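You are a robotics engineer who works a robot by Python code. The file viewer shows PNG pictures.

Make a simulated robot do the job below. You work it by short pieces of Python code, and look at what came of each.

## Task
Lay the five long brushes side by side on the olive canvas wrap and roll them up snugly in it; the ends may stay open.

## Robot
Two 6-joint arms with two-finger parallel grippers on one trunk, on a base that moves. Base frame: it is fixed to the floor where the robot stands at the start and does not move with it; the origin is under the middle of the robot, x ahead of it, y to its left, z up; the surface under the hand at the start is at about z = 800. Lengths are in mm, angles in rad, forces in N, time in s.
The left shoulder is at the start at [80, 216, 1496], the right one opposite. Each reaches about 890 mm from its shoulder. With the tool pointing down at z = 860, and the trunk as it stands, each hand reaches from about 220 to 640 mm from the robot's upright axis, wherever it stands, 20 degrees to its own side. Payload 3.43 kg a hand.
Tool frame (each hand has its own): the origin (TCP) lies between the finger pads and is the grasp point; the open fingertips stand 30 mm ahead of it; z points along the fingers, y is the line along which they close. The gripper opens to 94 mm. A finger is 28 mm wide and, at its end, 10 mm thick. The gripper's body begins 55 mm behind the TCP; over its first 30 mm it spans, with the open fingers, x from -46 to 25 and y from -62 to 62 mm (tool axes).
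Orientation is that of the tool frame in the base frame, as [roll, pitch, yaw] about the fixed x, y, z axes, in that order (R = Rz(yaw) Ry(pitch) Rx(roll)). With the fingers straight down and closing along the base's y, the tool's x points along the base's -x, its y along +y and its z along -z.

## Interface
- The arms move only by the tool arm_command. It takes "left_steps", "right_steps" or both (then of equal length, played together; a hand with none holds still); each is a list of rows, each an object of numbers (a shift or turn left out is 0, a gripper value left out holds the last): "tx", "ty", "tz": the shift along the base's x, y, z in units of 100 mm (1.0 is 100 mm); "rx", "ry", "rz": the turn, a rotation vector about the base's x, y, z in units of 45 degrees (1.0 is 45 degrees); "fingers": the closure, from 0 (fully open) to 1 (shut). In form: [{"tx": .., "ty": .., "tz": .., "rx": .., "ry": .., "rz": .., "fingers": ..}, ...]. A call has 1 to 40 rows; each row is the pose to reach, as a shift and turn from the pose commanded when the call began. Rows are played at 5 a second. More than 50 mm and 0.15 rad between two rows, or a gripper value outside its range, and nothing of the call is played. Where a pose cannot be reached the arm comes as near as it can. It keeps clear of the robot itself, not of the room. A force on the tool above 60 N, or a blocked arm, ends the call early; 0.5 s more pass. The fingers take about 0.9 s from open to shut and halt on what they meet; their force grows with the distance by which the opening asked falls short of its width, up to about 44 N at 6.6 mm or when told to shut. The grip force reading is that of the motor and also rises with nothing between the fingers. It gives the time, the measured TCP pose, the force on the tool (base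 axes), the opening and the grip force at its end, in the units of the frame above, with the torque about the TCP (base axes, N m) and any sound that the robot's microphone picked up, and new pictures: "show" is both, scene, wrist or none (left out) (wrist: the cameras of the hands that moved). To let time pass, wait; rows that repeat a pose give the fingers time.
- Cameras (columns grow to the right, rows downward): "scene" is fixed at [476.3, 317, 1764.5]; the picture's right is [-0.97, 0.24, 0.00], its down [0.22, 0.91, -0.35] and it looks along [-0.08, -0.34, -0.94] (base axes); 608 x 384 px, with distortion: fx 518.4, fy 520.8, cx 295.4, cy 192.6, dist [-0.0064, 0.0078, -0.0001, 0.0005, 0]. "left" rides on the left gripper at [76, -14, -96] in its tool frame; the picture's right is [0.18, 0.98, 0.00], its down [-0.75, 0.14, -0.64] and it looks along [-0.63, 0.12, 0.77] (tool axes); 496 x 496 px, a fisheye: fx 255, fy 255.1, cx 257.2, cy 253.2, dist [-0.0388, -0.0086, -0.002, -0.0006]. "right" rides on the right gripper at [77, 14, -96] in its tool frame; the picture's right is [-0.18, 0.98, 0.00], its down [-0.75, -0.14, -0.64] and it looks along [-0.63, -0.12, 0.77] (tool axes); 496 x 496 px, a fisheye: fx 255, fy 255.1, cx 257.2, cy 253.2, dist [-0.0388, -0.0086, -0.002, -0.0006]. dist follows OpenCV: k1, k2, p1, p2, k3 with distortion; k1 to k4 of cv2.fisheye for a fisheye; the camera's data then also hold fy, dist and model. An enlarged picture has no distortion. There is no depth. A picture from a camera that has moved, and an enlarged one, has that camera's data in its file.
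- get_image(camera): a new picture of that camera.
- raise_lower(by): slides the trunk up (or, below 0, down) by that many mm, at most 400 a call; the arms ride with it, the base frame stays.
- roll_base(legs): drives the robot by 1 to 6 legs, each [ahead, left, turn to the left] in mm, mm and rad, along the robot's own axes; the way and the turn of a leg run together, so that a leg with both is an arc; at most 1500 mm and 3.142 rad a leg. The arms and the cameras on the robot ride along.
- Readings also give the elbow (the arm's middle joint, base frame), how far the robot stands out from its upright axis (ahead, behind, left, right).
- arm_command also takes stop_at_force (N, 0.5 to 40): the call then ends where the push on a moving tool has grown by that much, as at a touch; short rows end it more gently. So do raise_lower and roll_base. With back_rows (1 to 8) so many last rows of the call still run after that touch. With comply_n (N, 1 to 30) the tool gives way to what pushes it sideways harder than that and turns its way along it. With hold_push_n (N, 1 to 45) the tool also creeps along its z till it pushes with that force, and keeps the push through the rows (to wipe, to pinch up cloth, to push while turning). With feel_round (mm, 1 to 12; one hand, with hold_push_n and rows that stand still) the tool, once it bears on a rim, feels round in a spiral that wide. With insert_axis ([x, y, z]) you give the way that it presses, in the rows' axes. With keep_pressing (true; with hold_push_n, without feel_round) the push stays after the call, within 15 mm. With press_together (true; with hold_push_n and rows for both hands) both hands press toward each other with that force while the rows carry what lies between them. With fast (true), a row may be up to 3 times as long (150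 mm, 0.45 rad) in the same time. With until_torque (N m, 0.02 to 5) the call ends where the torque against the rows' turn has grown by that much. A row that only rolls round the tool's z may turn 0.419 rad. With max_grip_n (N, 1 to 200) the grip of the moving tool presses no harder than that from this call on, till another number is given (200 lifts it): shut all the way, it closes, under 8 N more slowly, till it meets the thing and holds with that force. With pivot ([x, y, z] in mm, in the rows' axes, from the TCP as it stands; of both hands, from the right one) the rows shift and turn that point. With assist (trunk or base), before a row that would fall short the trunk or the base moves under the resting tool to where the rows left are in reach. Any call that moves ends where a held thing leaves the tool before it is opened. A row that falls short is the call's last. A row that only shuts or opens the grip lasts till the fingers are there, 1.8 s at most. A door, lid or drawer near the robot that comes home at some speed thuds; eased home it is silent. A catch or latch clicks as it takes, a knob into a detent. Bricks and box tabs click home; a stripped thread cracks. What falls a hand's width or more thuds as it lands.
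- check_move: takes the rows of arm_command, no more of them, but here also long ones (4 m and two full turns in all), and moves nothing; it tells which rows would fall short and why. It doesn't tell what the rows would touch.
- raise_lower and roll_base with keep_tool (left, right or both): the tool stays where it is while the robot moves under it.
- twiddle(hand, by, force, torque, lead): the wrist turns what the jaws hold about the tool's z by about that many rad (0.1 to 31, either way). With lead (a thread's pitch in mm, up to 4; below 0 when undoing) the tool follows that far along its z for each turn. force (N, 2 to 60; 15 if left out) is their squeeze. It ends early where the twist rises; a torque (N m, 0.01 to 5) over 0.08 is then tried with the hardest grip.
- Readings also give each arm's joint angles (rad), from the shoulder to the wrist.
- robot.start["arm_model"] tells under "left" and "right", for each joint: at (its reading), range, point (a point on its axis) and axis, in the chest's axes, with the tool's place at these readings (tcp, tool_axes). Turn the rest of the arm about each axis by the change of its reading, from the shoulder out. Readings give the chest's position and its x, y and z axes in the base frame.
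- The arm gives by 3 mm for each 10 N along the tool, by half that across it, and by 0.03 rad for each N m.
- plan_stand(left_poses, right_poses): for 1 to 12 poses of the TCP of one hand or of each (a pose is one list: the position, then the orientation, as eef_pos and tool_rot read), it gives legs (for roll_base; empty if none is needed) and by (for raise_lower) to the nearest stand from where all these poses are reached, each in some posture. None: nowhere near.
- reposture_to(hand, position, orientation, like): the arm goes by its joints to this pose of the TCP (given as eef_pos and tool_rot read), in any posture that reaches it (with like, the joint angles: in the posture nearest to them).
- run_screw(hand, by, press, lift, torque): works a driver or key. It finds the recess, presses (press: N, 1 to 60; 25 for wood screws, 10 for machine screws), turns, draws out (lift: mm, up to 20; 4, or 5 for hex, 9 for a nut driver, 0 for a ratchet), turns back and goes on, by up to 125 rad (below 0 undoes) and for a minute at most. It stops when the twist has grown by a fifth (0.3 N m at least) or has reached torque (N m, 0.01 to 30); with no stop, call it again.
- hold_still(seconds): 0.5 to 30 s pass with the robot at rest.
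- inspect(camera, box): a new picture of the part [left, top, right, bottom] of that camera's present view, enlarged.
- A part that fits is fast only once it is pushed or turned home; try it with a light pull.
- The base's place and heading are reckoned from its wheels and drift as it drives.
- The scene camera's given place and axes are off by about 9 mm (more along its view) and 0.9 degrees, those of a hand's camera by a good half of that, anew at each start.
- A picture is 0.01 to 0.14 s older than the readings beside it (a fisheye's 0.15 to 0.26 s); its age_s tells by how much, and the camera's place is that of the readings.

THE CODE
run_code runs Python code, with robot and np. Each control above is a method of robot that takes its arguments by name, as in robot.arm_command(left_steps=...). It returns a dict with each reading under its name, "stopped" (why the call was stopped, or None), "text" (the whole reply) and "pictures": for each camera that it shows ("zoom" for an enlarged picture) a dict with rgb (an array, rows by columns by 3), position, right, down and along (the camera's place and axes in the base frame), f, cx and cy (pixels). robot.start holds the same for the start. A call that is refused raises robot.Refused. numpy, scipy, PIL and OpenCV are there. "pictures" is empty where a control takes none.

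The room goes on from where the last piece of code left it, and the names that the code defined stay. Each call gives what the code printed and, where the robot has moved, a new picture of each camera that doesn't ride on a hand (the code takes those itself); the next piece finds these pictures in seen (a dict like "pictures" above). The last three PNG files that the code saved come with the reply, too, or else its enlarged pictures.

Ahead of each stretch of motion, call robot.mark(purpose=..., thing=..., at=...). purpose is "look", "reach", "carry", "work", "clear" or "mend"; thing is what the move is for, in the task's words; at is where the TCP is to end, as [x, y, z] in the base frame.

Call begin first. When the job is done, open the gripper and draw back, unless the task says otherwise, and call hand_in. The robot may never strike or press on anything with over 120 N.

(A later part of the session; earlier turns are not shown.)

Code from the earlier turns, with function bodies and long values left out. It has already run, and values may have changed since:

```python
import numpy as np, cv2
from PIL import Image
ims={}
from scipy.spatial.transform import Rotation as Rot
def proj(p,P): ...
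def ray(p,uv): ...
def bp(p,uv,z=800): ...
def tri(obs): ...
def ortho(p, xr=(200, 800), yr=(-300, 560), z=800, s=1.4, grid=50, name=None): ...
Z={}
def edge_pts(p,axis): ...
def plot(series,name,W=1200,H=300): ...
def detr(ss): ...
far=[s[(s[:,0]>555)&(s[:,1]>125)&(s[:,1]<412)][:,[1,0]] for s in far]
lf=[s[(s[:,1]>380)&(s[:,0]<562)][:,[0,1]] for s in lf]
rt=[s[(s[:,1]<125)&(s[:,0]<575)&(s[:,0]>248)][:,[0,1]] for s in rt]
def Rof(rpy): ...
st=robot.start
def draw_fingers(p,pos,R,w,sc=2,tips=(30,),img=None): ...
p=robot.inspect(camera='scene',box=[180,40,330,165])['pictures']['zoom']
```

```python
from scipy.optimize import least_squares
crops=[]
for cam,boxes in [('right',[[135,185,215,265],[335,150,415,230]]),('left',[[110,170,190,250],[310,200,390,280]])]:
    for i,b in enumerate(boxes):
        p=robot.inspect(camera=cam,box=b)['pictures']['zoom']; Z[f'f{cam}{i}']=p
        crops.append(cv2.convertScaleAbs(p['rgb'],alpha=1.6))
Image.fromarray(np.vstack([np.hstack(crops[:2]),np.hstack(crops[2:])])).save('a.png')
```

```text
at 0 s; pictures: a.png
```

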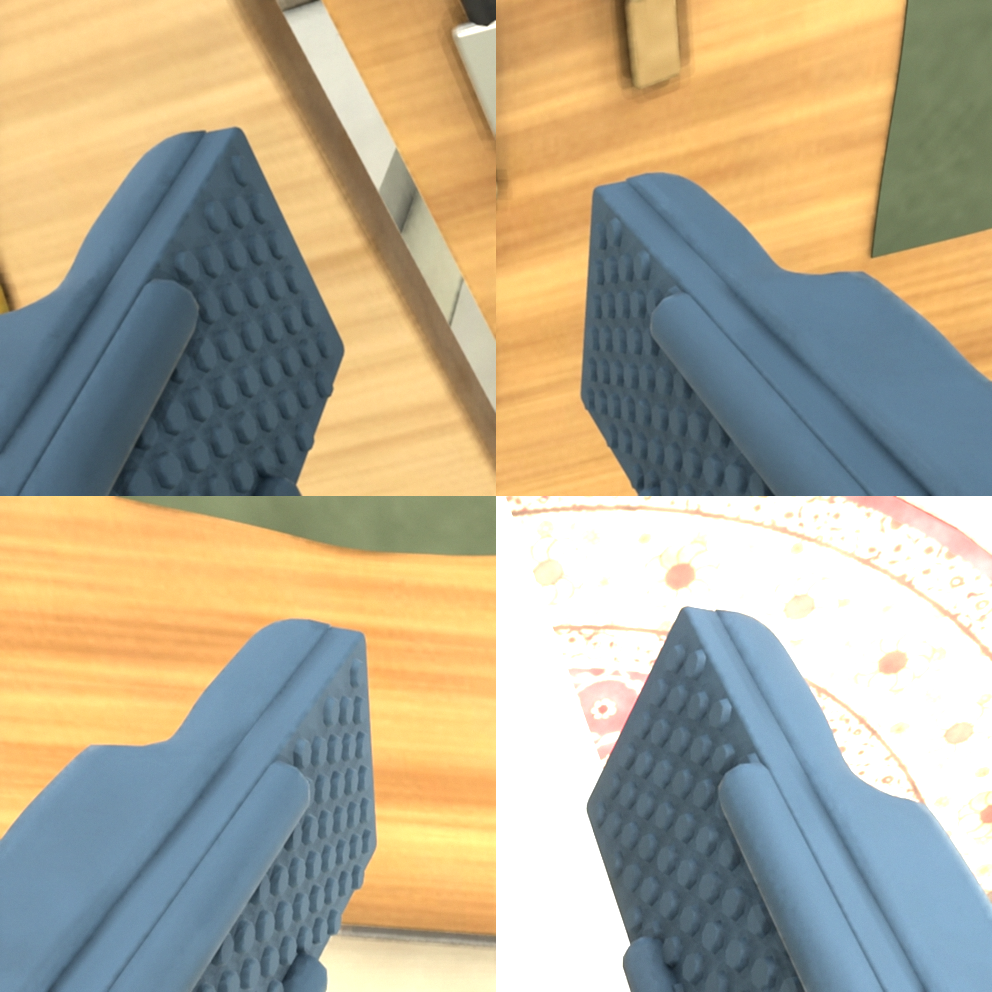

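```python
tipobs={'right':[('fright0',(239,127)),('fright0',(345,352)),('fright1',(98,188)),('fright1',(85,400))],
        'left':[('fleft0',(364,136)),('fleft0',(377,357)),('fleft1',(188,111)),('fleft1',(91,312))]}
for h in tipobs:
    R=Rof(st[h+'_tool_rot']); T=np.array(st[h+'_eef_pos'])
    c=R.T@(ims[h]['position']-T); print(h,'cam in tool',c.round(1))
    for z in (30,20,10):
        o=[]
        for n,uv in tipobs[h]:
            w=R.T@ray(Z[n],uv); o.append((c+w*(z-c[2])/w[2])[:2].round(1))
        print(z,o)
AM=st['arm_model']
def fk(h,q,pts=False):
    m=AM[h]; R=np.eye(3); t=np.zeros(3); P=[]
    for i in range(7):
        a=np.array(m['axis'][i]); p=np.array(m['point'][i]); P.append(R@p+t)
        if np.linalg.norm(a)<.5: continue
        Ri=Rot.from_rotvec(a/np.linalg.norm(a)*(q[i]-m['at'][i])).as_matrix()
        t=R@(p-Ri@p)+t; R=R@Ri
    T=R@(np.array(m['tcp'])+[0,0,20.3])+t; Rt=R@np.array(m['tool_axes']).T
    return (T,Rt,np.array(P)) if pts else (T,Rt)
idx=[0,1,3,4,5,6]
def ik(h,T,R,q0):
    q=np.array(q0,float)
    def f(x):
        q[idx]=x; a,b=fk(h,q)
        return np.r_[(a-T)/200,Rot.from_matrix(b@R.T).as_rotvec()]
    rg=np.array(AM[h]['range'])[idx]
    s=least_squares(f,np.clip(q[idx],rg[:,0]+1e-3,rg[:,1]-1e-3),bounds=(rg[:,0],rg[:,1]))
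    q[idx]=s.x; return q.copy(),np.linalg.norm(s.fun)*200
def Rx(a): return Rot.from_euler('x',a,degrees=True).as_matrix()
def Ry(a): return Rot.from_euler('y',a,degrees=True).as_matrix()
def Rz(a): return Rot.from_euler('z',a,degrees=True).as_matrix()
DOWN=np.diag([-1.,1,-1])
def Rroll(h,th,lean=0):
    # th>0: top of the hand ahead of the fingers; lean>0: top of the hand outward
    s=1 if h=='right' else -1
    return Ry(th)@Rx(s*lean)@Rz(90*s)@DOWN
for drop in (0,80,160):
  for x in (330,380,430):
    q=[-0.3,0.2,0,1.7,0,-1.5,-1.2]; line=[]
    for th in (-60,-30,0,30,60):
        R=Rroll('right',th,8); C=np.array([x,-60,850.]); T=C-R[:,2]*22
        q,e=ik('right',T-[0,0,1515.3-drop],R,q); line.append((th,round(e),q[idx].round(1).tolist()))
    print(drop,x,line)
```

```text
right cam in tool [ 76.9  14.6 -94.3]
30 [array([ 21.8, -46.3]), array([ -8. , -46.1]), array([23.3, 56.4]), array([-6.4, 56.9])]
20 [array([ 26.3, -41.4]), array([ -1.2, -41.2]), array([27.6, 53. ]), array([ 0.3, 53.5])]
10 [array([ 30.7, -36.5]), array([  5.6, -36.3]), array([31.9, 49.7]), array([ 7. , 50.1])]
left cam in tool [ 78.3 -15.  -96.7]
30 [array([ 15.5, -55.3]), array([-15.1, -55.4]), array([14.4, 49.1]), array([-15.3,  49. ])]
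20 [array([ 20.5, -52.1]), array([ -7.7, -52.2]), array([19.4, 44.1]), array([-7.9, 43.9])]
10 [array([ 25.4, -48.9]), array([ -0.4, -49. ]), array([24.5, 39. ]), array([-0.5, 38.9])]
0 330 [(-60, 0, [-1.0, -0.4, 1.4, -1.4, -0.8, 0.3]), (-30, 0, [-0.7, -0.4, 1.7, -0.3, -0.8, -0.8]), (0, 0, [-0.5, -0.2, 1.6, 0.1, -1.4, -1.1]), (30, 0, [-0.3, 0.1, 1.2, 0.3, -1.8, -1.2]), (60, 14, [-0.3, 0.6, 0.2, 0.4, -1.7, -1.3])]
0 380 [(-60, 0, [-0.8, -0.3, 1.4, -1.4, -0.6, 0.2]), (-30, 0, [-0.6, -0.3, 1.6, -0.2, -0.8, -0.9]), (0, 0, [-0.4, -0.1, 1.5, 0.1, -1.4, -1.2]), (30, 0, [-0.3, 0.3, 1.0, 0.3, -1.7, -1.2]), (60, 37, [-0.3, 0.6, 0.2, 0.4, -1.7, -1.3])]
0 430 [(-60, 0, [-0.6, -0.2, 1.3, -1.4, -0.4, 0.1]), (-30, 0, [-0.5, -0.2, 1.5, -0.1, -0.8, -1.1]), (0, 0, [-0.3, 0.1, 1.4, 0.1, -1.4, -1.2]), (30, 0, [-0.3, 0.5, 0.7, 0.3, -1.6, -1.3]), (60, 62, [-0.2, 0.7, 0.2, 0.4, -1.7, -1.3])]
80 330 [(-60, 0, [-1.0, -0.5, 1.8, -1.1, -0.8, 0.0]), (-30, 0, [-0.7, -0.4, 2.0, -0.3, -1.1, -0.8]), (0, 0, [-0.5, -0.2, 1.9, 0.1, -1.6, -1.1]), (30, 5, [-0.3, 0.0, 1.5, 0.3, -2.0, -1.1]), (60, 30, [-0.3, 0.6, 0.4, 0.4, -2.0, -1.3])]
80 380 [(-60, 0, [-0.8, -0.4, 1.7, -1.1, -0.6, -0.2]), (-30, 0, [-0.6, -0.3, 1.9, -0.2, -1.1, -1.0]), (0, 0, [-0.4, -0.1, 1.8, 0.1, -1.6, -1.2]), (30, 0, [-0.3, 0.2, 1.4, 0.3, -2.0, -1.2]), (60, 3, [-0.3, 0.6, 0.4, 0.4, -2.0, -1.3])]
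80 430 [(-60, 0, [-0.6, -0.3, 1.7, -0.9, -0.5, -0.4]), (-30, 0, [-0.5, -0.2, 1.8, -0.1, -1.1, -1.1]), (0, 0, [-0.3, 0.0, 1.6, 0.1, -1.6, -1.2]), (30, 0, [-0.3, 0.3, 1.2, 0.3, -2.0, -1.2]), (60, 22, [-0.2, 0.8, 0.2, 0.4, -1.9, -1.3])]
160 330 [(-60, 0, [-1.0, -0.6, 2.1, -1.0, -0.9, -0.2]), (-30, 0, [-0.7, -0.4, 2.2, -0.2, -1.3, -0.9]), (0, 0, [-0.5, -0.2, 2.1, 0.1, -1.9, -1.1]), (30, 52, [-0.4, -0.0, 1.8, 0.4, -2.0, -1.0]), (60, 110, [-0.3, 0.2, 1.3, 0.7, -2.0, -0.9])]
160 380 [(-60, 0, [-0.8, -0.5, 2.0, -0.8, -0.8, -0.5]), (-30, 0, [-0.6, -0.3, 2.2, -0.2, -1.3, -1.0]), (0, 0, [-0.4, -0.1, 2.0, 0.1, -1.9, -1.1]), (30, 52, [-0.3, 0.1, 1.7, 0.4, -2.0, -1.1]), (60, 43, [-0.3, 0.9, 0.0, 0.4, -2.0, -1.3])]
160 430 [(-60, 0, [-0.6, -0.4, 2.0, -0.7, -0.7, -0.7]), (-30, 0, [-0.5, -0.2, 2.1, -0.1, -1.3, -1.1]), (0, 0, [-0.3, 0.1, 1.9, 0.1, -1.9, -1.2]), (30, 45, [-0.3, 0.3, 1.4, 0.3, -2.0, -1.1]), (60, 13, [-0.2, 0.9, 0.0, 0.4, -2.0, -1.3])]
at 0 s; pictures: none, as the robot has not moved
```

```python
robot.mark(purpose='reach',thing='the brushes and the olive canvas wrap',at=[441,173,1046])
r=robot.roll_base(legs=[[-42,226,0.079]])
print(r['text'])
S=r
im2={}
for c in ['scene','left','right']:
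    im2[c]=robot.get_image(camera=c)['pictures'][c]
    print({k:v for k,v in im2[c].items() if k in('position','along')})
ortho(im2['right'],xr=(150,800),z=817,name='a.png'); ortho(im2['left'],xr=(150,800),z=817,name='b.png'); ortho(im2['scene'],xr=(150,800),z=817,name='c.png')
```

```text
time_s: 2.3
left_eef_pos: [443.2, 659.0, 1076.7]
left_tool_rot: [3.141, -0.002, -3.067]
left_wrist_force: [-0.4, 0.0, -0.4]
left_ft_torque: [0.04, -0.01, 0.02]
left_grip_width: 94.2
left_grip_force: 0.1
left_joint angles: [0.382, 0.382, 0.0, 1.585, 0.0, -1.967, -0.382]
left_elbow: [165.5, 521.9, 1170.4]
right_eef_pos: [439.8, 175.2, 1064.3]
right_tool_rot: [3.139, -0.002, -3.066]
right_wrist_force: [-0.1, 0.5, 0.3]
right_ft_torque: [-0.03, 0.02, 0.02]
right_grip_width: 94.0
right_grip_force: 0.0
right_joint angles: [-0.305, 0.225, 0.0, 1.777, 0.0, -2.002, 0.305]
right_elbow: [153.8, 63.1, 1151.6]
trunk travel left (down, up): [-827.0, 13.0]
robot x, y, heading: [-48.8, 229.3, 0.067]
stands out: [573.0, 372.0, 454.0, 360.0]
chest position: [-47.4, 226.6, 1515.3]
chest axes: [[0.9972, 0.0752, -0.0008], [-0.0752, 0.9972, 0.0015], [0.0009, -0.0014, 1.0]]
{'position': array([ 476.3,  317. , 1764.5]), 'along': array([-0.0831, -0.3413, -0.9363])}
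{'position': array([ 367.9,  636.5, 1173.1]), 'along': array([ 0.6195,  0.1677, -0.7669])}
{'position': array([ 362.3,  183.2, 1158.6]), 'along': array([ 0.6364, -0.0697, -0.7682])}
at 2 s; pictures: scene, a.png, b.png, c.png
```

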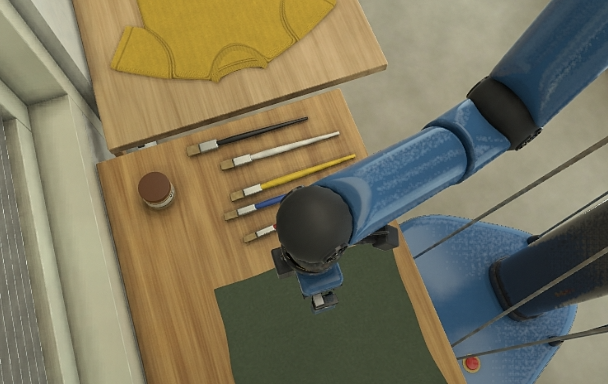

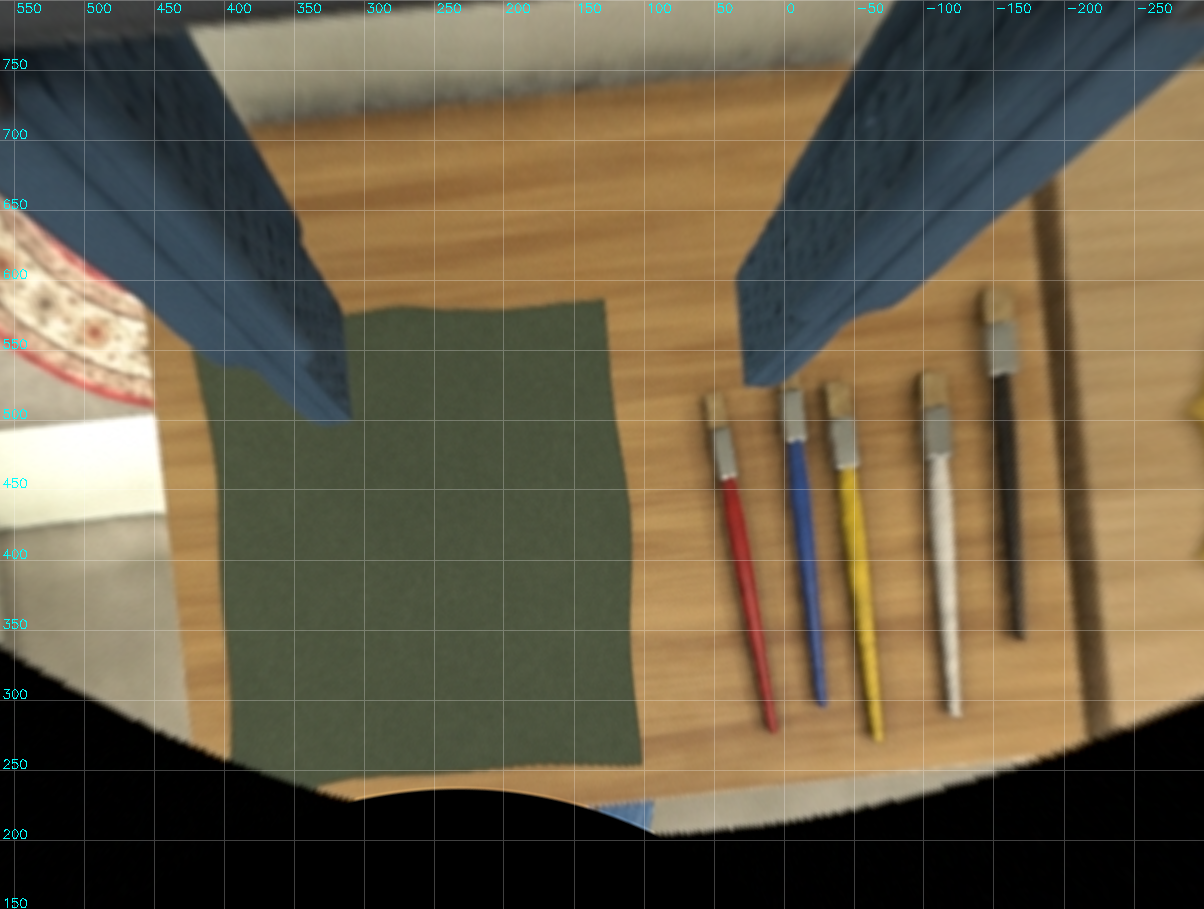

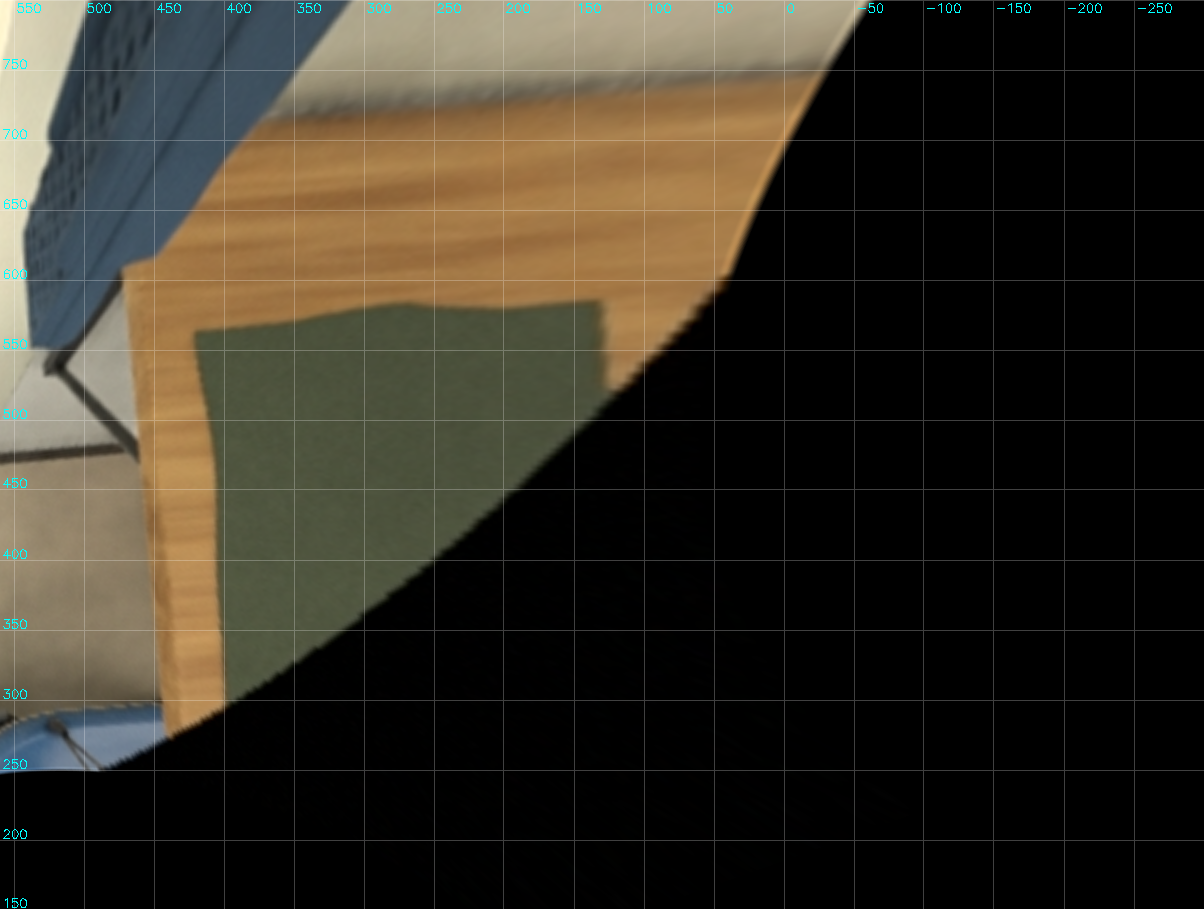

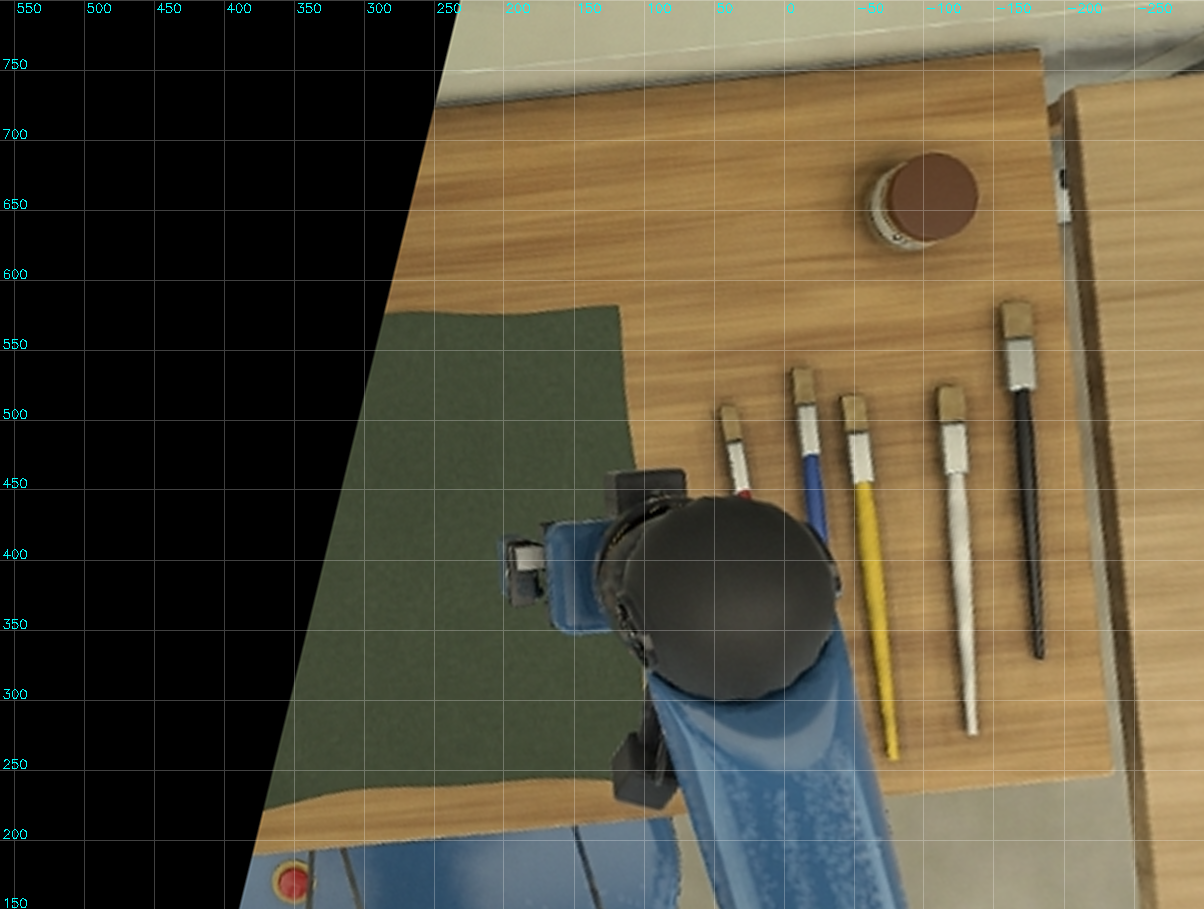

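```python
def corr(p,d):
    # d: rotation vector and shift in the camera's own axes
    q=dict(p); M=np.stack([p['right'],p['down'],p['along']],1)
    U,_,Vt=np.linalg.svd(M); M=U@Vt
    M2=M@Rot.from_rotvec(d[:3]).as_matrix()
    q['position']=p['position']+M@d[3:6]; q['right'],q['down'],q['along']=M2.T
    return q
feat={'cFR':(586,128),'cFL':(563,421),'cNR':(253,102),'red_j':(459,39),'red_e':(278,8),'blue_j':(485,-8),'blue_e':(296,-27),'yel_j':(465,-46),'yel_e':(272,-67),
      'wh_j':(474,-110),'wh_e':(289,-122),'bl_j':(532,-156),'bl_e':(344,-168),'red_t':(517,51),'yel_t':(526,-37),'wh_t':(533,-106),'bl_t':(595,-151)}
views={'s1':ims['scene'],'r1':ims['right'],'l1':ims['left'],'r2':im2['right'],'l2':im2['left']}
def patch(p,xy,hw,z=817,s=3): return ortho(p,(xy[0]-hw,xy[0]+hw),(xy[1]-hw,xy[1]+hw),z=z,s=s,grid=0)
obs=[]
for n,xy in feat.items():
    ref=views['r2'] if n!='cFL' else views['l2']
    t=cv2.GaussianBlur(patch(ref,xy,14),(0,0),2)
    line=[]
    for v,p in views.items():
        o=cv2.GaussianBlur(patch(p,xy,14+20),(0,0),2)
        m=cv2.matchTemplate(o,t,cv2.TM_CCOEFF_NORMED); _,sc,_,loc=cv2.minMaxLoc(m)
        q=np.array([xy[0]-(loc[1]/3-20),xy[1]-(loc[0]/3-20),817])
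        if sc>.86 and patch(p,q,14).sum(-1).min()>10 and 0<min(loc) and max(loc)<120:
            obs.append((n,v,proj(p,q))); line.append((v,q[:2].round(1).tolist(),round(sc,2)))
    print(n,line)
```

```text
cFR [('s1', [582.0, 118.0], 0.98), ('l1', [589.0, 120.7], 1.0), ('r2', [586.0, 128.0], 1.0), ('l2', [585.7, 130.0], 0.98)]
cFL [('l1', [564.7, 416.0], 0.99), ('l2', [563.0, 421.0], 1.0)]
cNR [('s1', [242.0, 94.7], 0.99), ('r2', [253.0, 102.0], 1.0)]
red_j [('s1', [450.7, 29.0], 0.93), ('l1', [458.7, 29.3], 0.93), ('r2', [459.0, 39.0], 1.0)]
red_e [('s1', [266.0, -1.7], 0.96), ('r2', [278.0, 8.0], 1.0)]
blue_j [('s1', [475.7, -18.7], 0.96), ('r2', [485.0, -8.0], 1.0)]
blue_e [('s1', [284.0, -37.7], 0.96), ('r2', [296.0, -27.0], 1.0)]
yel_j [('s1', [455.7, -56.7], 0.93), ('r1', [462.0, -46.0], 0.88), ('r2', [465.0, -46.0], 1.0)]
yel_e [('r2', [272.0, -67.0], 1.0)]
wh_j [('s1', [493.0, -119.7], 0.87), ('r1', [471.7, -110.3], 0.91), ('r2', [474.0, -110.0], 1.0)]
wh_e [('s1', [275.7, -134.3], 0.89), ('r1', [286.3, -124.7], 0.86), ('r2', [289.0, -122.0], 1.0)]
bl_j [('r1', [529.7, -157.3], 0.94), ('r2', [532.0, -156.0], 1.0)]
bl_e [('s1', [330.0, -183.3], 0.96), ('r1', [341.3, -173.3], 0.97), ('r2', [344.0, -168.0], 1.0)]
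red_t [('s1', [508.0, 40.3], 0.87), ('l1', [517.7, 42.0], 0.88), ('r2', [517.0, 51.0], 1.0)]
yel_t [('s1', [516.7, -48.7], 0.93), ('l1', [524.3, -47.7], 0.96), ('r2', [526.0, -37.0], 1.0)]
wh_t [('s1', [523.3, -118.3], 0.9), ('r1', [530.3, -106.7], 0.88), ('r2', [533.0, -106.0], 1.0)]
bl_t [('s1', [585.7, -164.0], 0.91), ('r1', [593.3, -152.0], 0.93), ('r2', [595.0, -151.0], 1.0)]
at 2 s; pictures: none, as the robot has not moved
```

```python
from scipy.spatial.transform import Slerp
from scipy.interpolate import PchipInterpolator
CMD={}
def sync(r,hands=('left','right')):
    for h in hands:
        w=CMD[h][2] if h in CMD else 94.
        CMD[h]=[np.array(r[h+'_eef_pos'],float),Rof(r[h+'_tool_rot']),w]
sync(S)
def rows_of(h,poses):
    T0,R0,_=CMD[h]; out=[]
    for T,R,w in poses:
        d=(np.array(T)-T0)/100; rv=Rot.from_matrix(R@R0.T).as_rotvec()/(np.pi/4)
        out.append(dict(tx=float(d[0]),ty=float(d[1]),tz=float(d[2]),rx=float(rv[0]),ry=float(rv[1]),rz=float(rv[2]),fingers=float(np.clip(1-w/94,0,1))))
    return out
def path(h,wps,start=None):
    # wps: (T,R,w,n rows to get there); smooth through the way points
    T0,R0,w0=start or CMD[h]
    ts=np.r_[0,np.cumsum([k[3] for k in wps])]
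    X=np.array([np.r_[T0,0,0,0,w0]]+[np.r_[k[0],Rot.from_matrix(k[1]@R0.T).as_rotvec(),k[2]] for k in wps])
    X=np.vstack([X[0],X,X[-1]]); f=PchipInterpolator(np.r_[-1,ts,ts[-1]+1],X)
    return [(x[:3],Rot.from_rotvec(x[3:6]).as_matrix()@R0,x[6]) for x in f(np.arange(1,ts[-1]+1))]
def steps(h,poses):
    P=[CMD[h]]+list(poses)
    return (round(max(np.linalg.norm(a[0]-b[0]) for a,b in zip(P,P[1:])),1), round(max(Rot.from_matrix(a[1]@b[1].T).magnitude() for a,b in zip(P,P[1:])),3))
def brief(r,hands=('left','right')):
    print('t',r['time_s'],'stopped:',r['stopped'],'chest z',r['chest position'][2])
    for h in hands:
        e=np.array(r[h+'_eef_pos'])-CMD[h][0]; er=Rot.from_matrix(Rof(r[h+'_tool_rot'])@CMD[h][1].T).as_rotvec()
        print(' ',h,r[h+'_eef_pos'],'err',e.round(1),er.round(3),'w',r[h+'_grip_width'],'gf',r[h+'_grip_force'],'F',r[h+'_wrist_force'],'q',np.round(r[h+'_joint angles'],2).tolist())
    for l in r['text'].split('\n'):
        if not l.startswith(('time_s','left_','right_','trunk tr','robot x','stands out','chest')): print('  |',l)
def play(left=None,right=None,**kw):
    global S
    a={}
    if left is not None: a['left_steps']=rows_of('left',left)
    if right is not None: a['right_steps']=rows_of('right',right)
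    r=robot.arm_command(**a,**kw); S=r
    hs=[h for h,p in (('left',left),('right',right)) if p is not None]
    for h,p in (('left',left),('right',right)):
        if p is not None: CMD[h]=[np.array(p[-1][0],float),p[-1][1].copy(),p[-1][2]]
    brief(r,hs)
    if r['stopped'] or 'hold_push_n' in kw: sync(r,hs)
    return r
def check(left=None,right=None):
    a={}
    if left is not None: a['left_steps']=rows_of('left',left); print('L steps',steps('left',left),len(left))
    if right is not None: a['right_steps']=rows_of('right',right); print('R steps',steps('right',right),len(right))
    print(robot.check_move(**a)['text'])
def pic(c): return robot.get_image(camera=c)['pictures'][c]
def save(p,name,sc=2):
    im=p['rgb'] if isinstance(p,dict) else p
    Image.fromarray(im).resize((int(im.shape[1]*sc),int(im.shape[0]*sc)),Image.LANCZOS).save(name)
Rg=Rz(10.2)@DOWN
P=path('right',[(np.array([405,24,895.]),Rg,34,8)])
check(right=P)
robot.mark(purpose='reach',thing='red brush',at=[405,24,847])
r=play(right=P)
r3=pic('right'); S3=S; save(r3,'a.png')
ortho(r3,xr=(270,620),yr=(-190,230),z=821,s=2.6,name='b.png')
```

```text
R steps (np.float64(42.2), 0.019) 8
right hand would fall short: row 1, 2, 3, 4, 5, 6, 7, 8 (row 1: joint 5 at its end (1 is at the shoulder); short by 10.0 mm and 0.0 rad; another posture of the arm reaches the last pose; with assist the robot looks for a place from which the rows are in reach)
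t 3.1 stopped: None chest z 1524.8
  right [439.2, 176.6, 1082.9] err [ 34.2 152.6 187.9] [ 0.     0.002 -0.102] w 94.0 gf 0.1 F [0.1, 0.6, -0.4] q [-0.3, 0.23, 0.0, 1.79, 0.0, -2.03, 0.3]
  | right hand out of reach, approached as far as the arm can: row 1 (row 1: joint 5 at its end (1 is at the shoulder); short by 10.0 mm and 0.0 rad)
  | right joints allow a turn about the tool's z of: [0.0, 0.0]
at 3 s; pictures: scene, a.png, b.png
```

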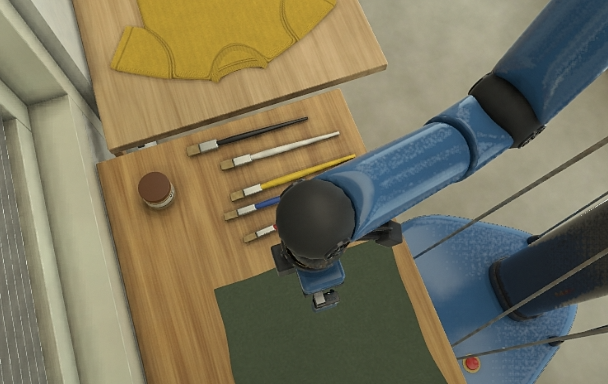

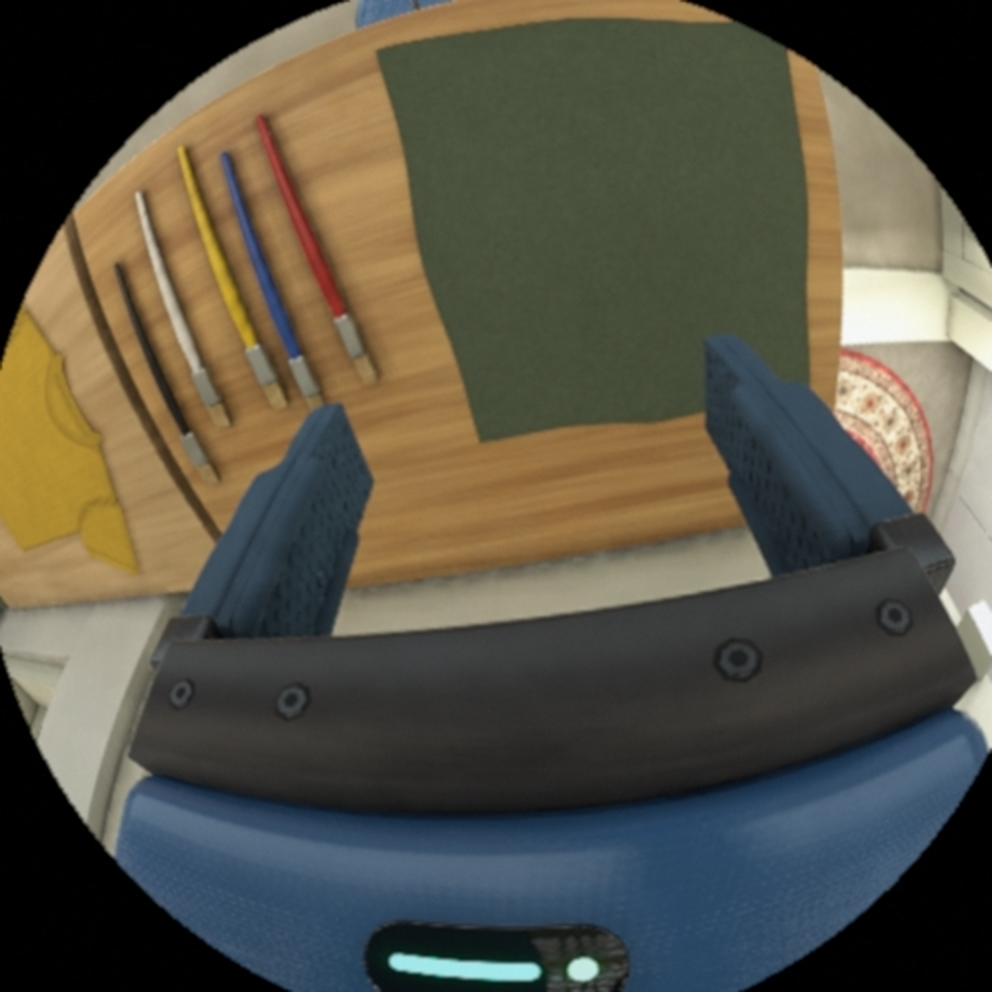

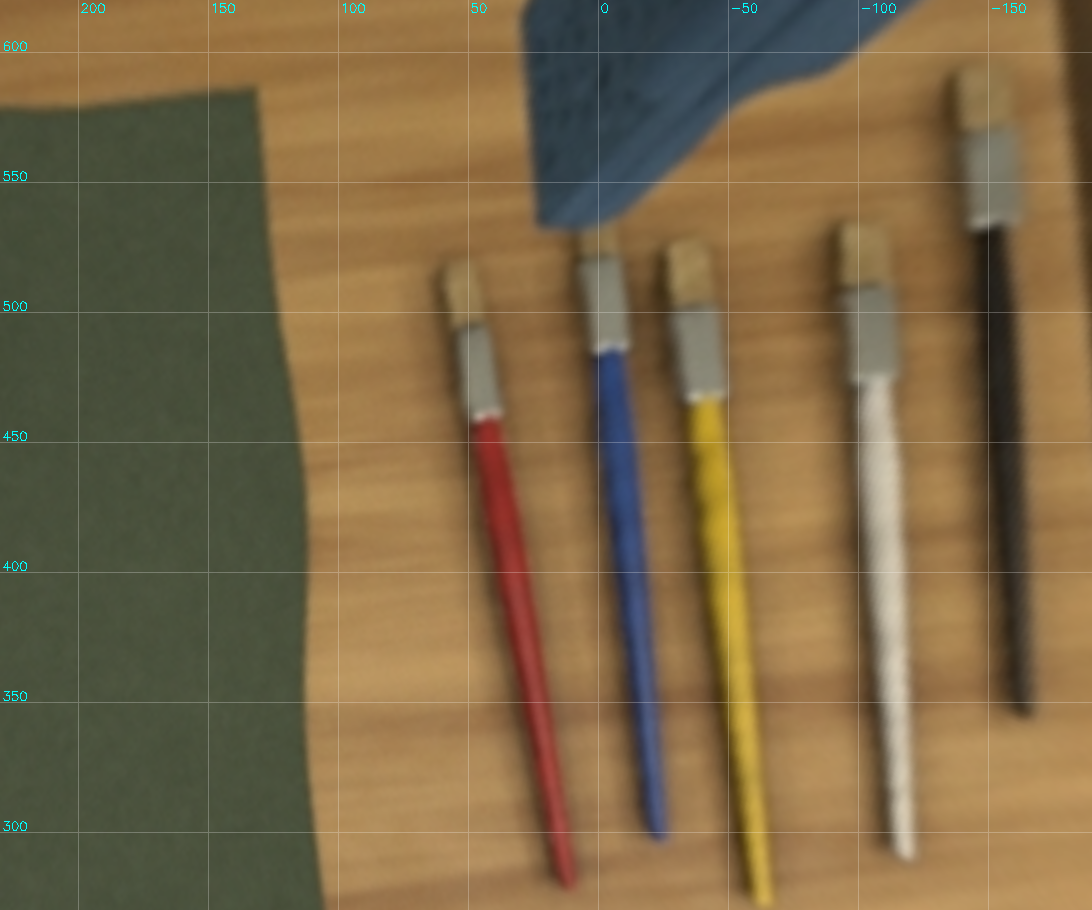

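```python
sync(S); CMD['right'][2]=94
print(S['text'])
for row in [dict(tz=0),dict(tz=-.1),dict(tz=-.3),dict(tz=-.45),dict(tz=-.2,ry=-.1),dict(tz=-.3,ty=-.2,ry=-.1)]:
    print(row,robot.check_move(right_steps=[row])['text'])
print(robot.check_move(right_steps=[dict(tz=-.3)]).keys())
```

```text
time_s: 3.1
left_eef_pos: [442.3, 660.2, 1094.1]
left_tool_rot: [-3.141, -0.001, -3.067]
left_wrist_force: [0.1, -0.6, -0.5]
left_ft_torque: [0.0, 0.0, -0.02]
left_grip_width: 94.2
left_grip_force: 0.1
left_joint angles: [0.382, 0.387, 0.0, 1.602, 0.0, -1.99, -0.382]
left_elbow: [170.2, 522.3, 1183.0]
right_eef_pos: [439.2, 176.6, 1082.9]
right_tool_rot: [3.141, -0.002, -3.066]
right_wrist_force: [0.1, 0.6, -0.4]
right_ft_torque: [0.0, 0.03, -0.01]
right_grip_width: 94.0
right_grip_force: 0.1
right_joint angles: [-0.305, 0.234, 0.0, 1.792, 0.0, -2.026, 0.305]
right_elbow: [158.0, 62.9, 1164.9]
right hand out of reach, approached as far as the arm can: row 1 (row 1: joint 5 at its end (1 is at the shoulder); short by 10.0 mm and 0.0 rad)
right joints allow a turn about the tool's z of: [0.0, 0.0]
trunk travel left (down, up): [-837.0, 3.0]
robot x, y, heading: [-48.9, 229.5, 0.067]
stands out: [573.0, 373.0, 455.0, 360.0]
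chest position: [-47.6, 228.1, 1524.8]
chest axes: [[0.9972, 0.0753, -0.0006], [-0.0753, 0.9972, 0.0002], [0.0006, -0.0002, 1.0]]
{'tz': 0} every row is in reach
{'tz': -0.1} right hand would fall short: row 1 (row 1: joint 5 at its end (1 is at the shoulder); short by 10.0 mm and 0.0 rad; no clear posture reaches the last pose from here; it does with the base -71.0 mm ahead and 71.0 to the left; it does with the tool turned by [0.262, 0.017, 0.0] rad about the base axes; with assist the robot looks for a place from which the rows are in reach)
{'tz': -0.3} right hand would fall short: row 1 (row 1: joint 5 at its end (1 is at the shoulder); short by 30.0 mm and 0.0 rad; another posture of the arm reaches the last pose; with assist the robot looks for a place from which the rows are in reach)
{'tz': -0.45} right hand would fall short: row 1 (row 1: joint 5 at its end (1 is at the shoulder); short by 44.0 mm and 0.0 rad; another posture of the arm reaches the last pose; with assist the robot looks for a place from which the rows are in reach)
{'tz': -0.2, 'ry': -0.1} every row is in reach
{'tz': -0.3, 'ty': -0.2, 'ry': -0.1} right hand would fall short: row 1 (row 1: joint 5 at its end (1 is at the shoulder); short by 36.0 mm and 0.087 rad; another posture of the arm reaches the last pose; with assist the robot looks for a place from which the rows are in reach)
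dict_keys(['stopped', 'text', 'right hand would fall short', 'pictures'])
at 3 s; pictures: scene
```

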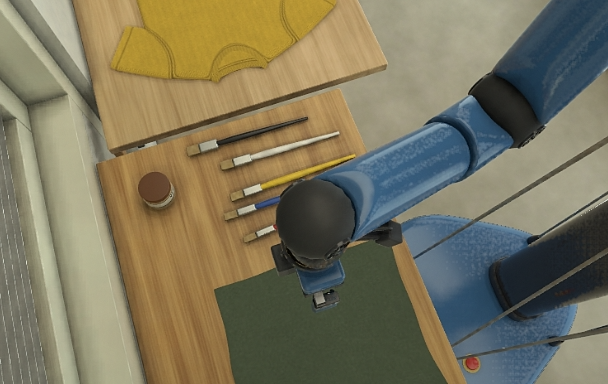

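```python
def chest(r): return np.array(r['chest position']),np.array(r['chest axes']).T
for r_ in (st,S):
    c0,Rc=chest(r_)
    for h in ('left','right'):
        T,R=fk(h,r_[h+'_joint angles']); print(h,(c0+Rc@T).round(1),r_[h+'_eef_pos'])
HEAD=4.4
def check(left=None,right=None,quiet=False):
    a={}
    if left is not None: a['left_steps']=rows_of('left',left)
    if right is not None: a['right_steps']=rows_of('right',right)
    t=robot.check_move(**a)['text']
    sp=[steps(h,p) for h,p in (('left',left),('right',right)) if p is not None]
    if not quiet or 'every row' not in t: print('check',len(left or right),[(float(a),float(b)) for a,b in sp],t)
    return 'every row is in reach' in t and all(a<=50 and b<=.15 for a,b in sp)
R0=CMD['right'][1]; T0=CMD['right'][0]
PR=path('right',[(T0+[0,0,-20],Ry(-5)@R0,90,1),(T0+[-5,-35,-90],Ry(-8)@Rz(2)@R0,70,3),(np.array([405,24,895.]),Rg,34,8)])
L0=CMD['left'][0]; RL0=CMD['left'][1]
RLw=Rz(HEAD)@Rroll('left',0,0)
PL=path('left',[(L0+[0,0,-20],Ry(-4)@RL0,94,1),(L0+[-25,-30,-80],Ry(-5)@Rz(-22)@RL0,85,3),(np.array([300,500,950.]),RLw,60,8)])
check(left=PL); check(right=PR)
print(steps('left',PL))
```

```text
left [ 521.8  392.1 1058. ] [522.7, 392.9, 1059.0]
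right [ 481.7  -90.2 1046.8] [482.4, -88.3, 1046.5]
left [ 442.5  659.4 1093.7] [442.3, 660.2, 1094.1]
right [ 439.4  175.6 1082.5] [439.2, 176.6, 1082.9]
check 12 [(31.0, 0.196)] every row is in reach
check 12 [(28.9, 0.087)] every row is in reach
(np.float64(31.0), 0.196)
at 3 s; pictures: scene
```

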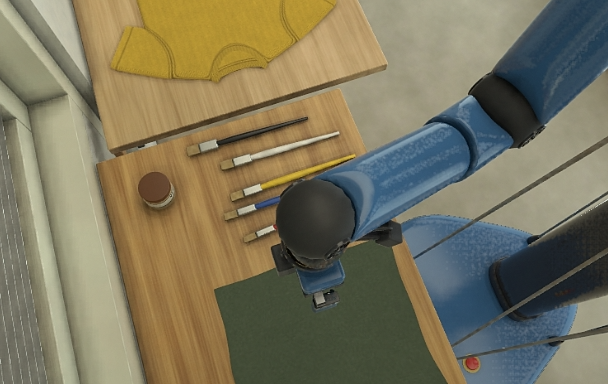

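```python
PR=path('right',[(T0+[0,0,-20],Ry(-5)@R0,90,1),(T0+[-5,-35,-85],Ry(-8)@Rz(2)@R0,70,4),(np.array([405,24,895.]),Rg,34,9)])
PL=path('left',[(L0+[0,0,-20],Ry(-4)@Rz(-4)@RL0,94,1),(L0+[-35,-40,-80],Ry(-5)@Rz(-34)@RL0,85,4),(np.array([305,515,960.]),Rz(5)@RLw,60,9)])
if check(left=PL,right=PR):
    robot.mark(purpose='reach',thing='red brush',at=[405,24,847])
    r=play(left=PL,right=PR)
    r3=pic('right'); l3=pic('left'); S3=S; save(r3,'a.png'); save(l3,'c.png')
    ortho(r3,xr=(270,620),yr=(-190,230),z=821,s=2.6,name='b.png')
```

```text
check 14 [(23.0, 0.146), (23.4, 0.087)] every row is in reach
t 6.5 stopped: None chest z 1524.2
  left [304.8, 515.3, 977.8] err [-0.2  0.3 17.8] [0.002 0.003 0.003] w 64.8 gf 0.1 F [-1.0, 0.2, -0.8] q [0.15, -0.16, 0.0, 1.92, -0.0, -1.76, -1.63]
  right [403.8, 24.0, 912.2] err [-1.2  0.  17.2] [ 0.003 -0.001  0.001] w 33.3 gf 0.0 F [0.1, 0.2, 0.8] q [0.06, 0.01, 0.0, 1.54, 0.0, -1.54, -0.17]
  | left joints allow a turn about the tool's z of: [1.222, -4.538]
  | right joints allow a turn about the tool's z of: [3.142, -2.793]
at 7 s; pictures: scene, a.png, c.png, b.png
```

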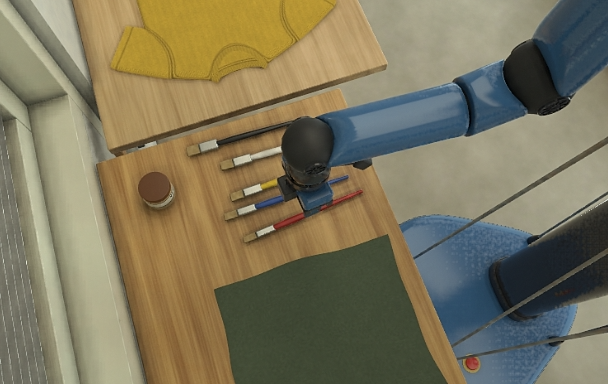

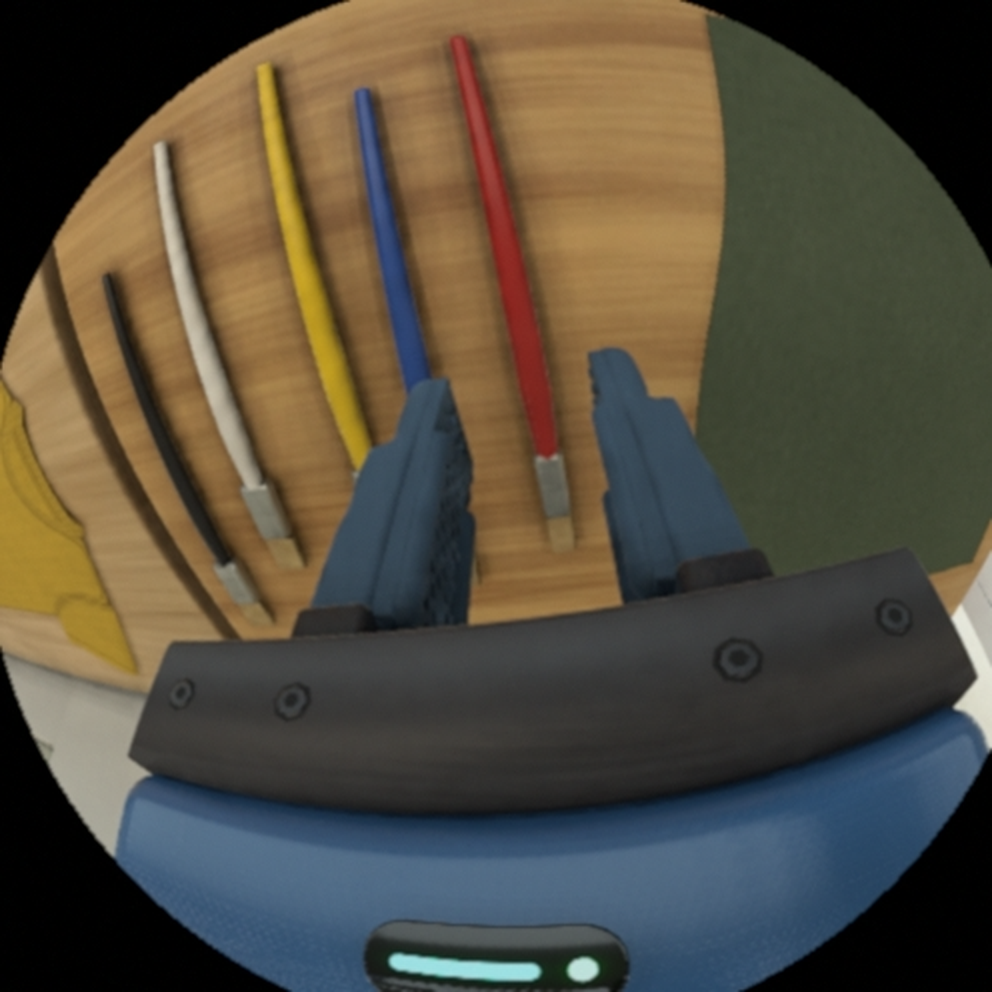

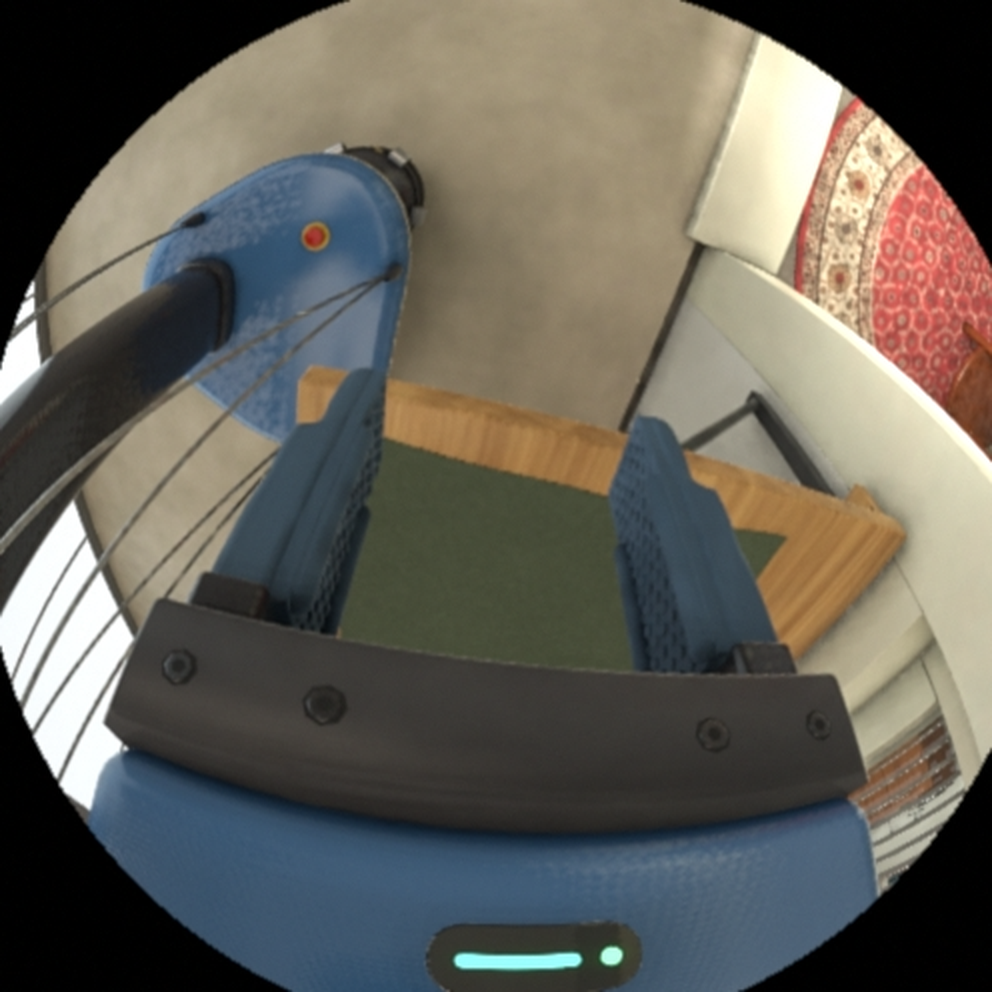

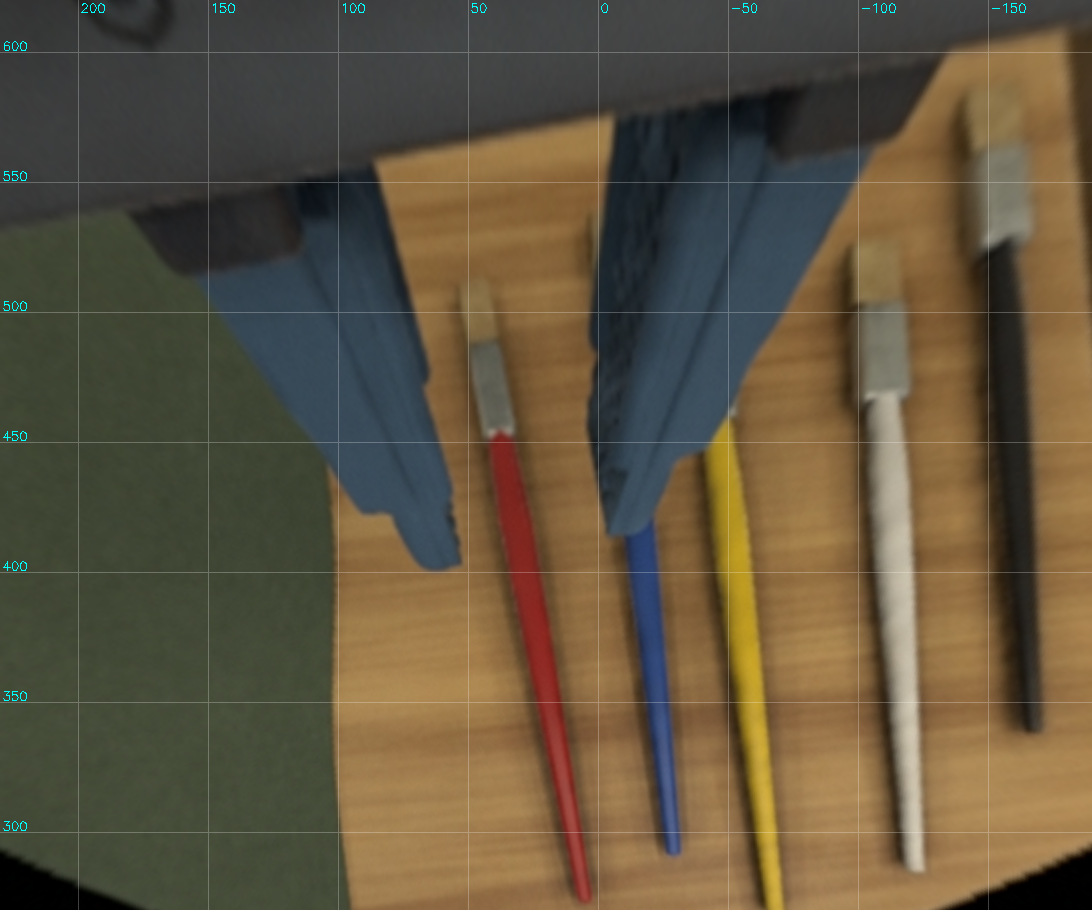

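```python
print(S['text'])
for i,b in enumerate([[185,165,265,245],[275,160,355,240]]):
    Z[f'g{i}']=robot.inspect(camera='right',box=b)['pictures']['zoom']
Image.fromarray(np.hstack([cv2.convertScaleAbs(Z[f'g{i}']['rgb'],alpha=1.6) for i in (0,1)])).save('a.png')
r2b=ims_prev=None
views.update(r3=r3)
feat3={'cFR':(586,128),'red_j':(459,39),'red_e':(278,8),'blue_e':(296,-27),'yel_e':(272,-67),'wh_j':(474,-110),'wh_e':(289,-122),'bl_j':(532,-156),'bl_e':(344,-168),'red_t':(517,51),'wh_t':(533,-106),'bl_t':(595,-151)}
for n,xy in feat3.items():
    t=cv2.GaussianBlur(patch(views['r2'],xy,12),(0,0),2); o=cv2.GaussianBlur(patch(r3,xy,12+15),(0,0),3)
    m=cv2.matchTemplate(o,t,cv2.TM_CCOEFF_NORMED); _,sc,_,loc=cv2.minMaxLoc(m)
    q=np.array([xy[0]-(loc[1]/3-15),xy[1]-(loc[0]/3-15),817]); 
    X,res=tri([(views['r2'],proj(views['r2'],[*xy,817])),(r3,proj(r3,q))])
    print(n,q.round(1),round(sc,2),X.round(1),np.round(res,1))
    if sc>.85: obs.append((n,'r3',proj(r3,q)))
```

```text
time_s: 6.5
left_eef_pos: [304.8, 515.3, 977.8]
left_tool_rot: [-3.139, -0.002, 1.738]
left_wrist_force: [-1.0, 0.2, -0.8]
left_ft_torque: [0.04, -0.02, 0.02]
left_grip_width: 64.8
left_grip_force: 0.1
left_joint angles: [0.147, -0.161, 0.0, 1.915, -0.002, -1.758, -1.627]
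left_elbow: [-7.6, 444.1, 1139.2]
right_eef_pos: [403.8, 24.0, 912.2]
right_tool_rot: [3.139, 0.001, -2.963]
right_wrist_force: [0.1, 0.2, 0.8]
right_ft_torque: [-0.03, 0.04, -0.01]
right_grip_width: 33.3
right_grip_force: 0.0
right_joint angles: [0.065, 0.007, 0.0, 1.538, 0.002, -1.543, -0.166]
right_elbow: [88.3, 20.1, 1141.7]
left joints allow a turn about the tool's z of: [1.222, -4.538]
right joints allow a turn about the tool's z of: [3.142, -2.793]
trunk travel left (down, up): [-837.0, 3.0]
robot x, y, heading: [-48.9, 229.6, 0.067]
stands out: [483.0, 373.0, 371.0, 360.0]
chest position: [-48.7, 228.8, 1524.2]
chest axes: [[0.9972, 0.0754, -0.0002], [-0.0754, 0.9972, 0.0], [0.0002, 0.0001, 1.0]]
cFR [589.3 135.7 817. ] 0.62 [579.1 130.3 825.6] [1.3 1.3]
red_j [456.   37.7 817. ] 0.86 [459.7  37.6 812.5] [0.7 0.7]
red_e [273.    4.3 817. ] 0.94 [273.7   3.8 809.9] [2.5 2.5]
blue_e [291.3 -30.3 817. ] 0.96 [291.8 -33.1 807.3] [2.2 2.2]
yel_e [267.  -70.3 817. ] 0.95 [267.9 -72.3 811.3] [2.6 2.6]
wh_j [ 471.7 -112.3  817. ] 0.95 [ 476.4 -116.5  810.2] [0.6 0.6]
wh_e [ 284.7 -125.   817. ] 0.97 [ 282.5 -140.3  796.9] [2.1 2.1]
bl_j [ 530.7 -159.3  817. ] 0.98 [ 534.7 -162.2  812.3] [1.2 1.2]
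bl_e [ 339.7 -171.   817. ] 1.0 [ 342.1 -204.9  782.4] [1. 1.]
red_t [513.7  49.  817. ] 0.86 [518.9  49.4 812.1] [0.4 0.4]
wh_t [ 529.7 -108.7  817. ] 0.95 [ 537.  -113.1  809.6] [0.6 0.6]
bl_t [ 591.3 -153.7  817. ] 0.95 [ 600.2 -159.1  810. ] [0.9 0.9]
at 7 s; pictures: a.png
```

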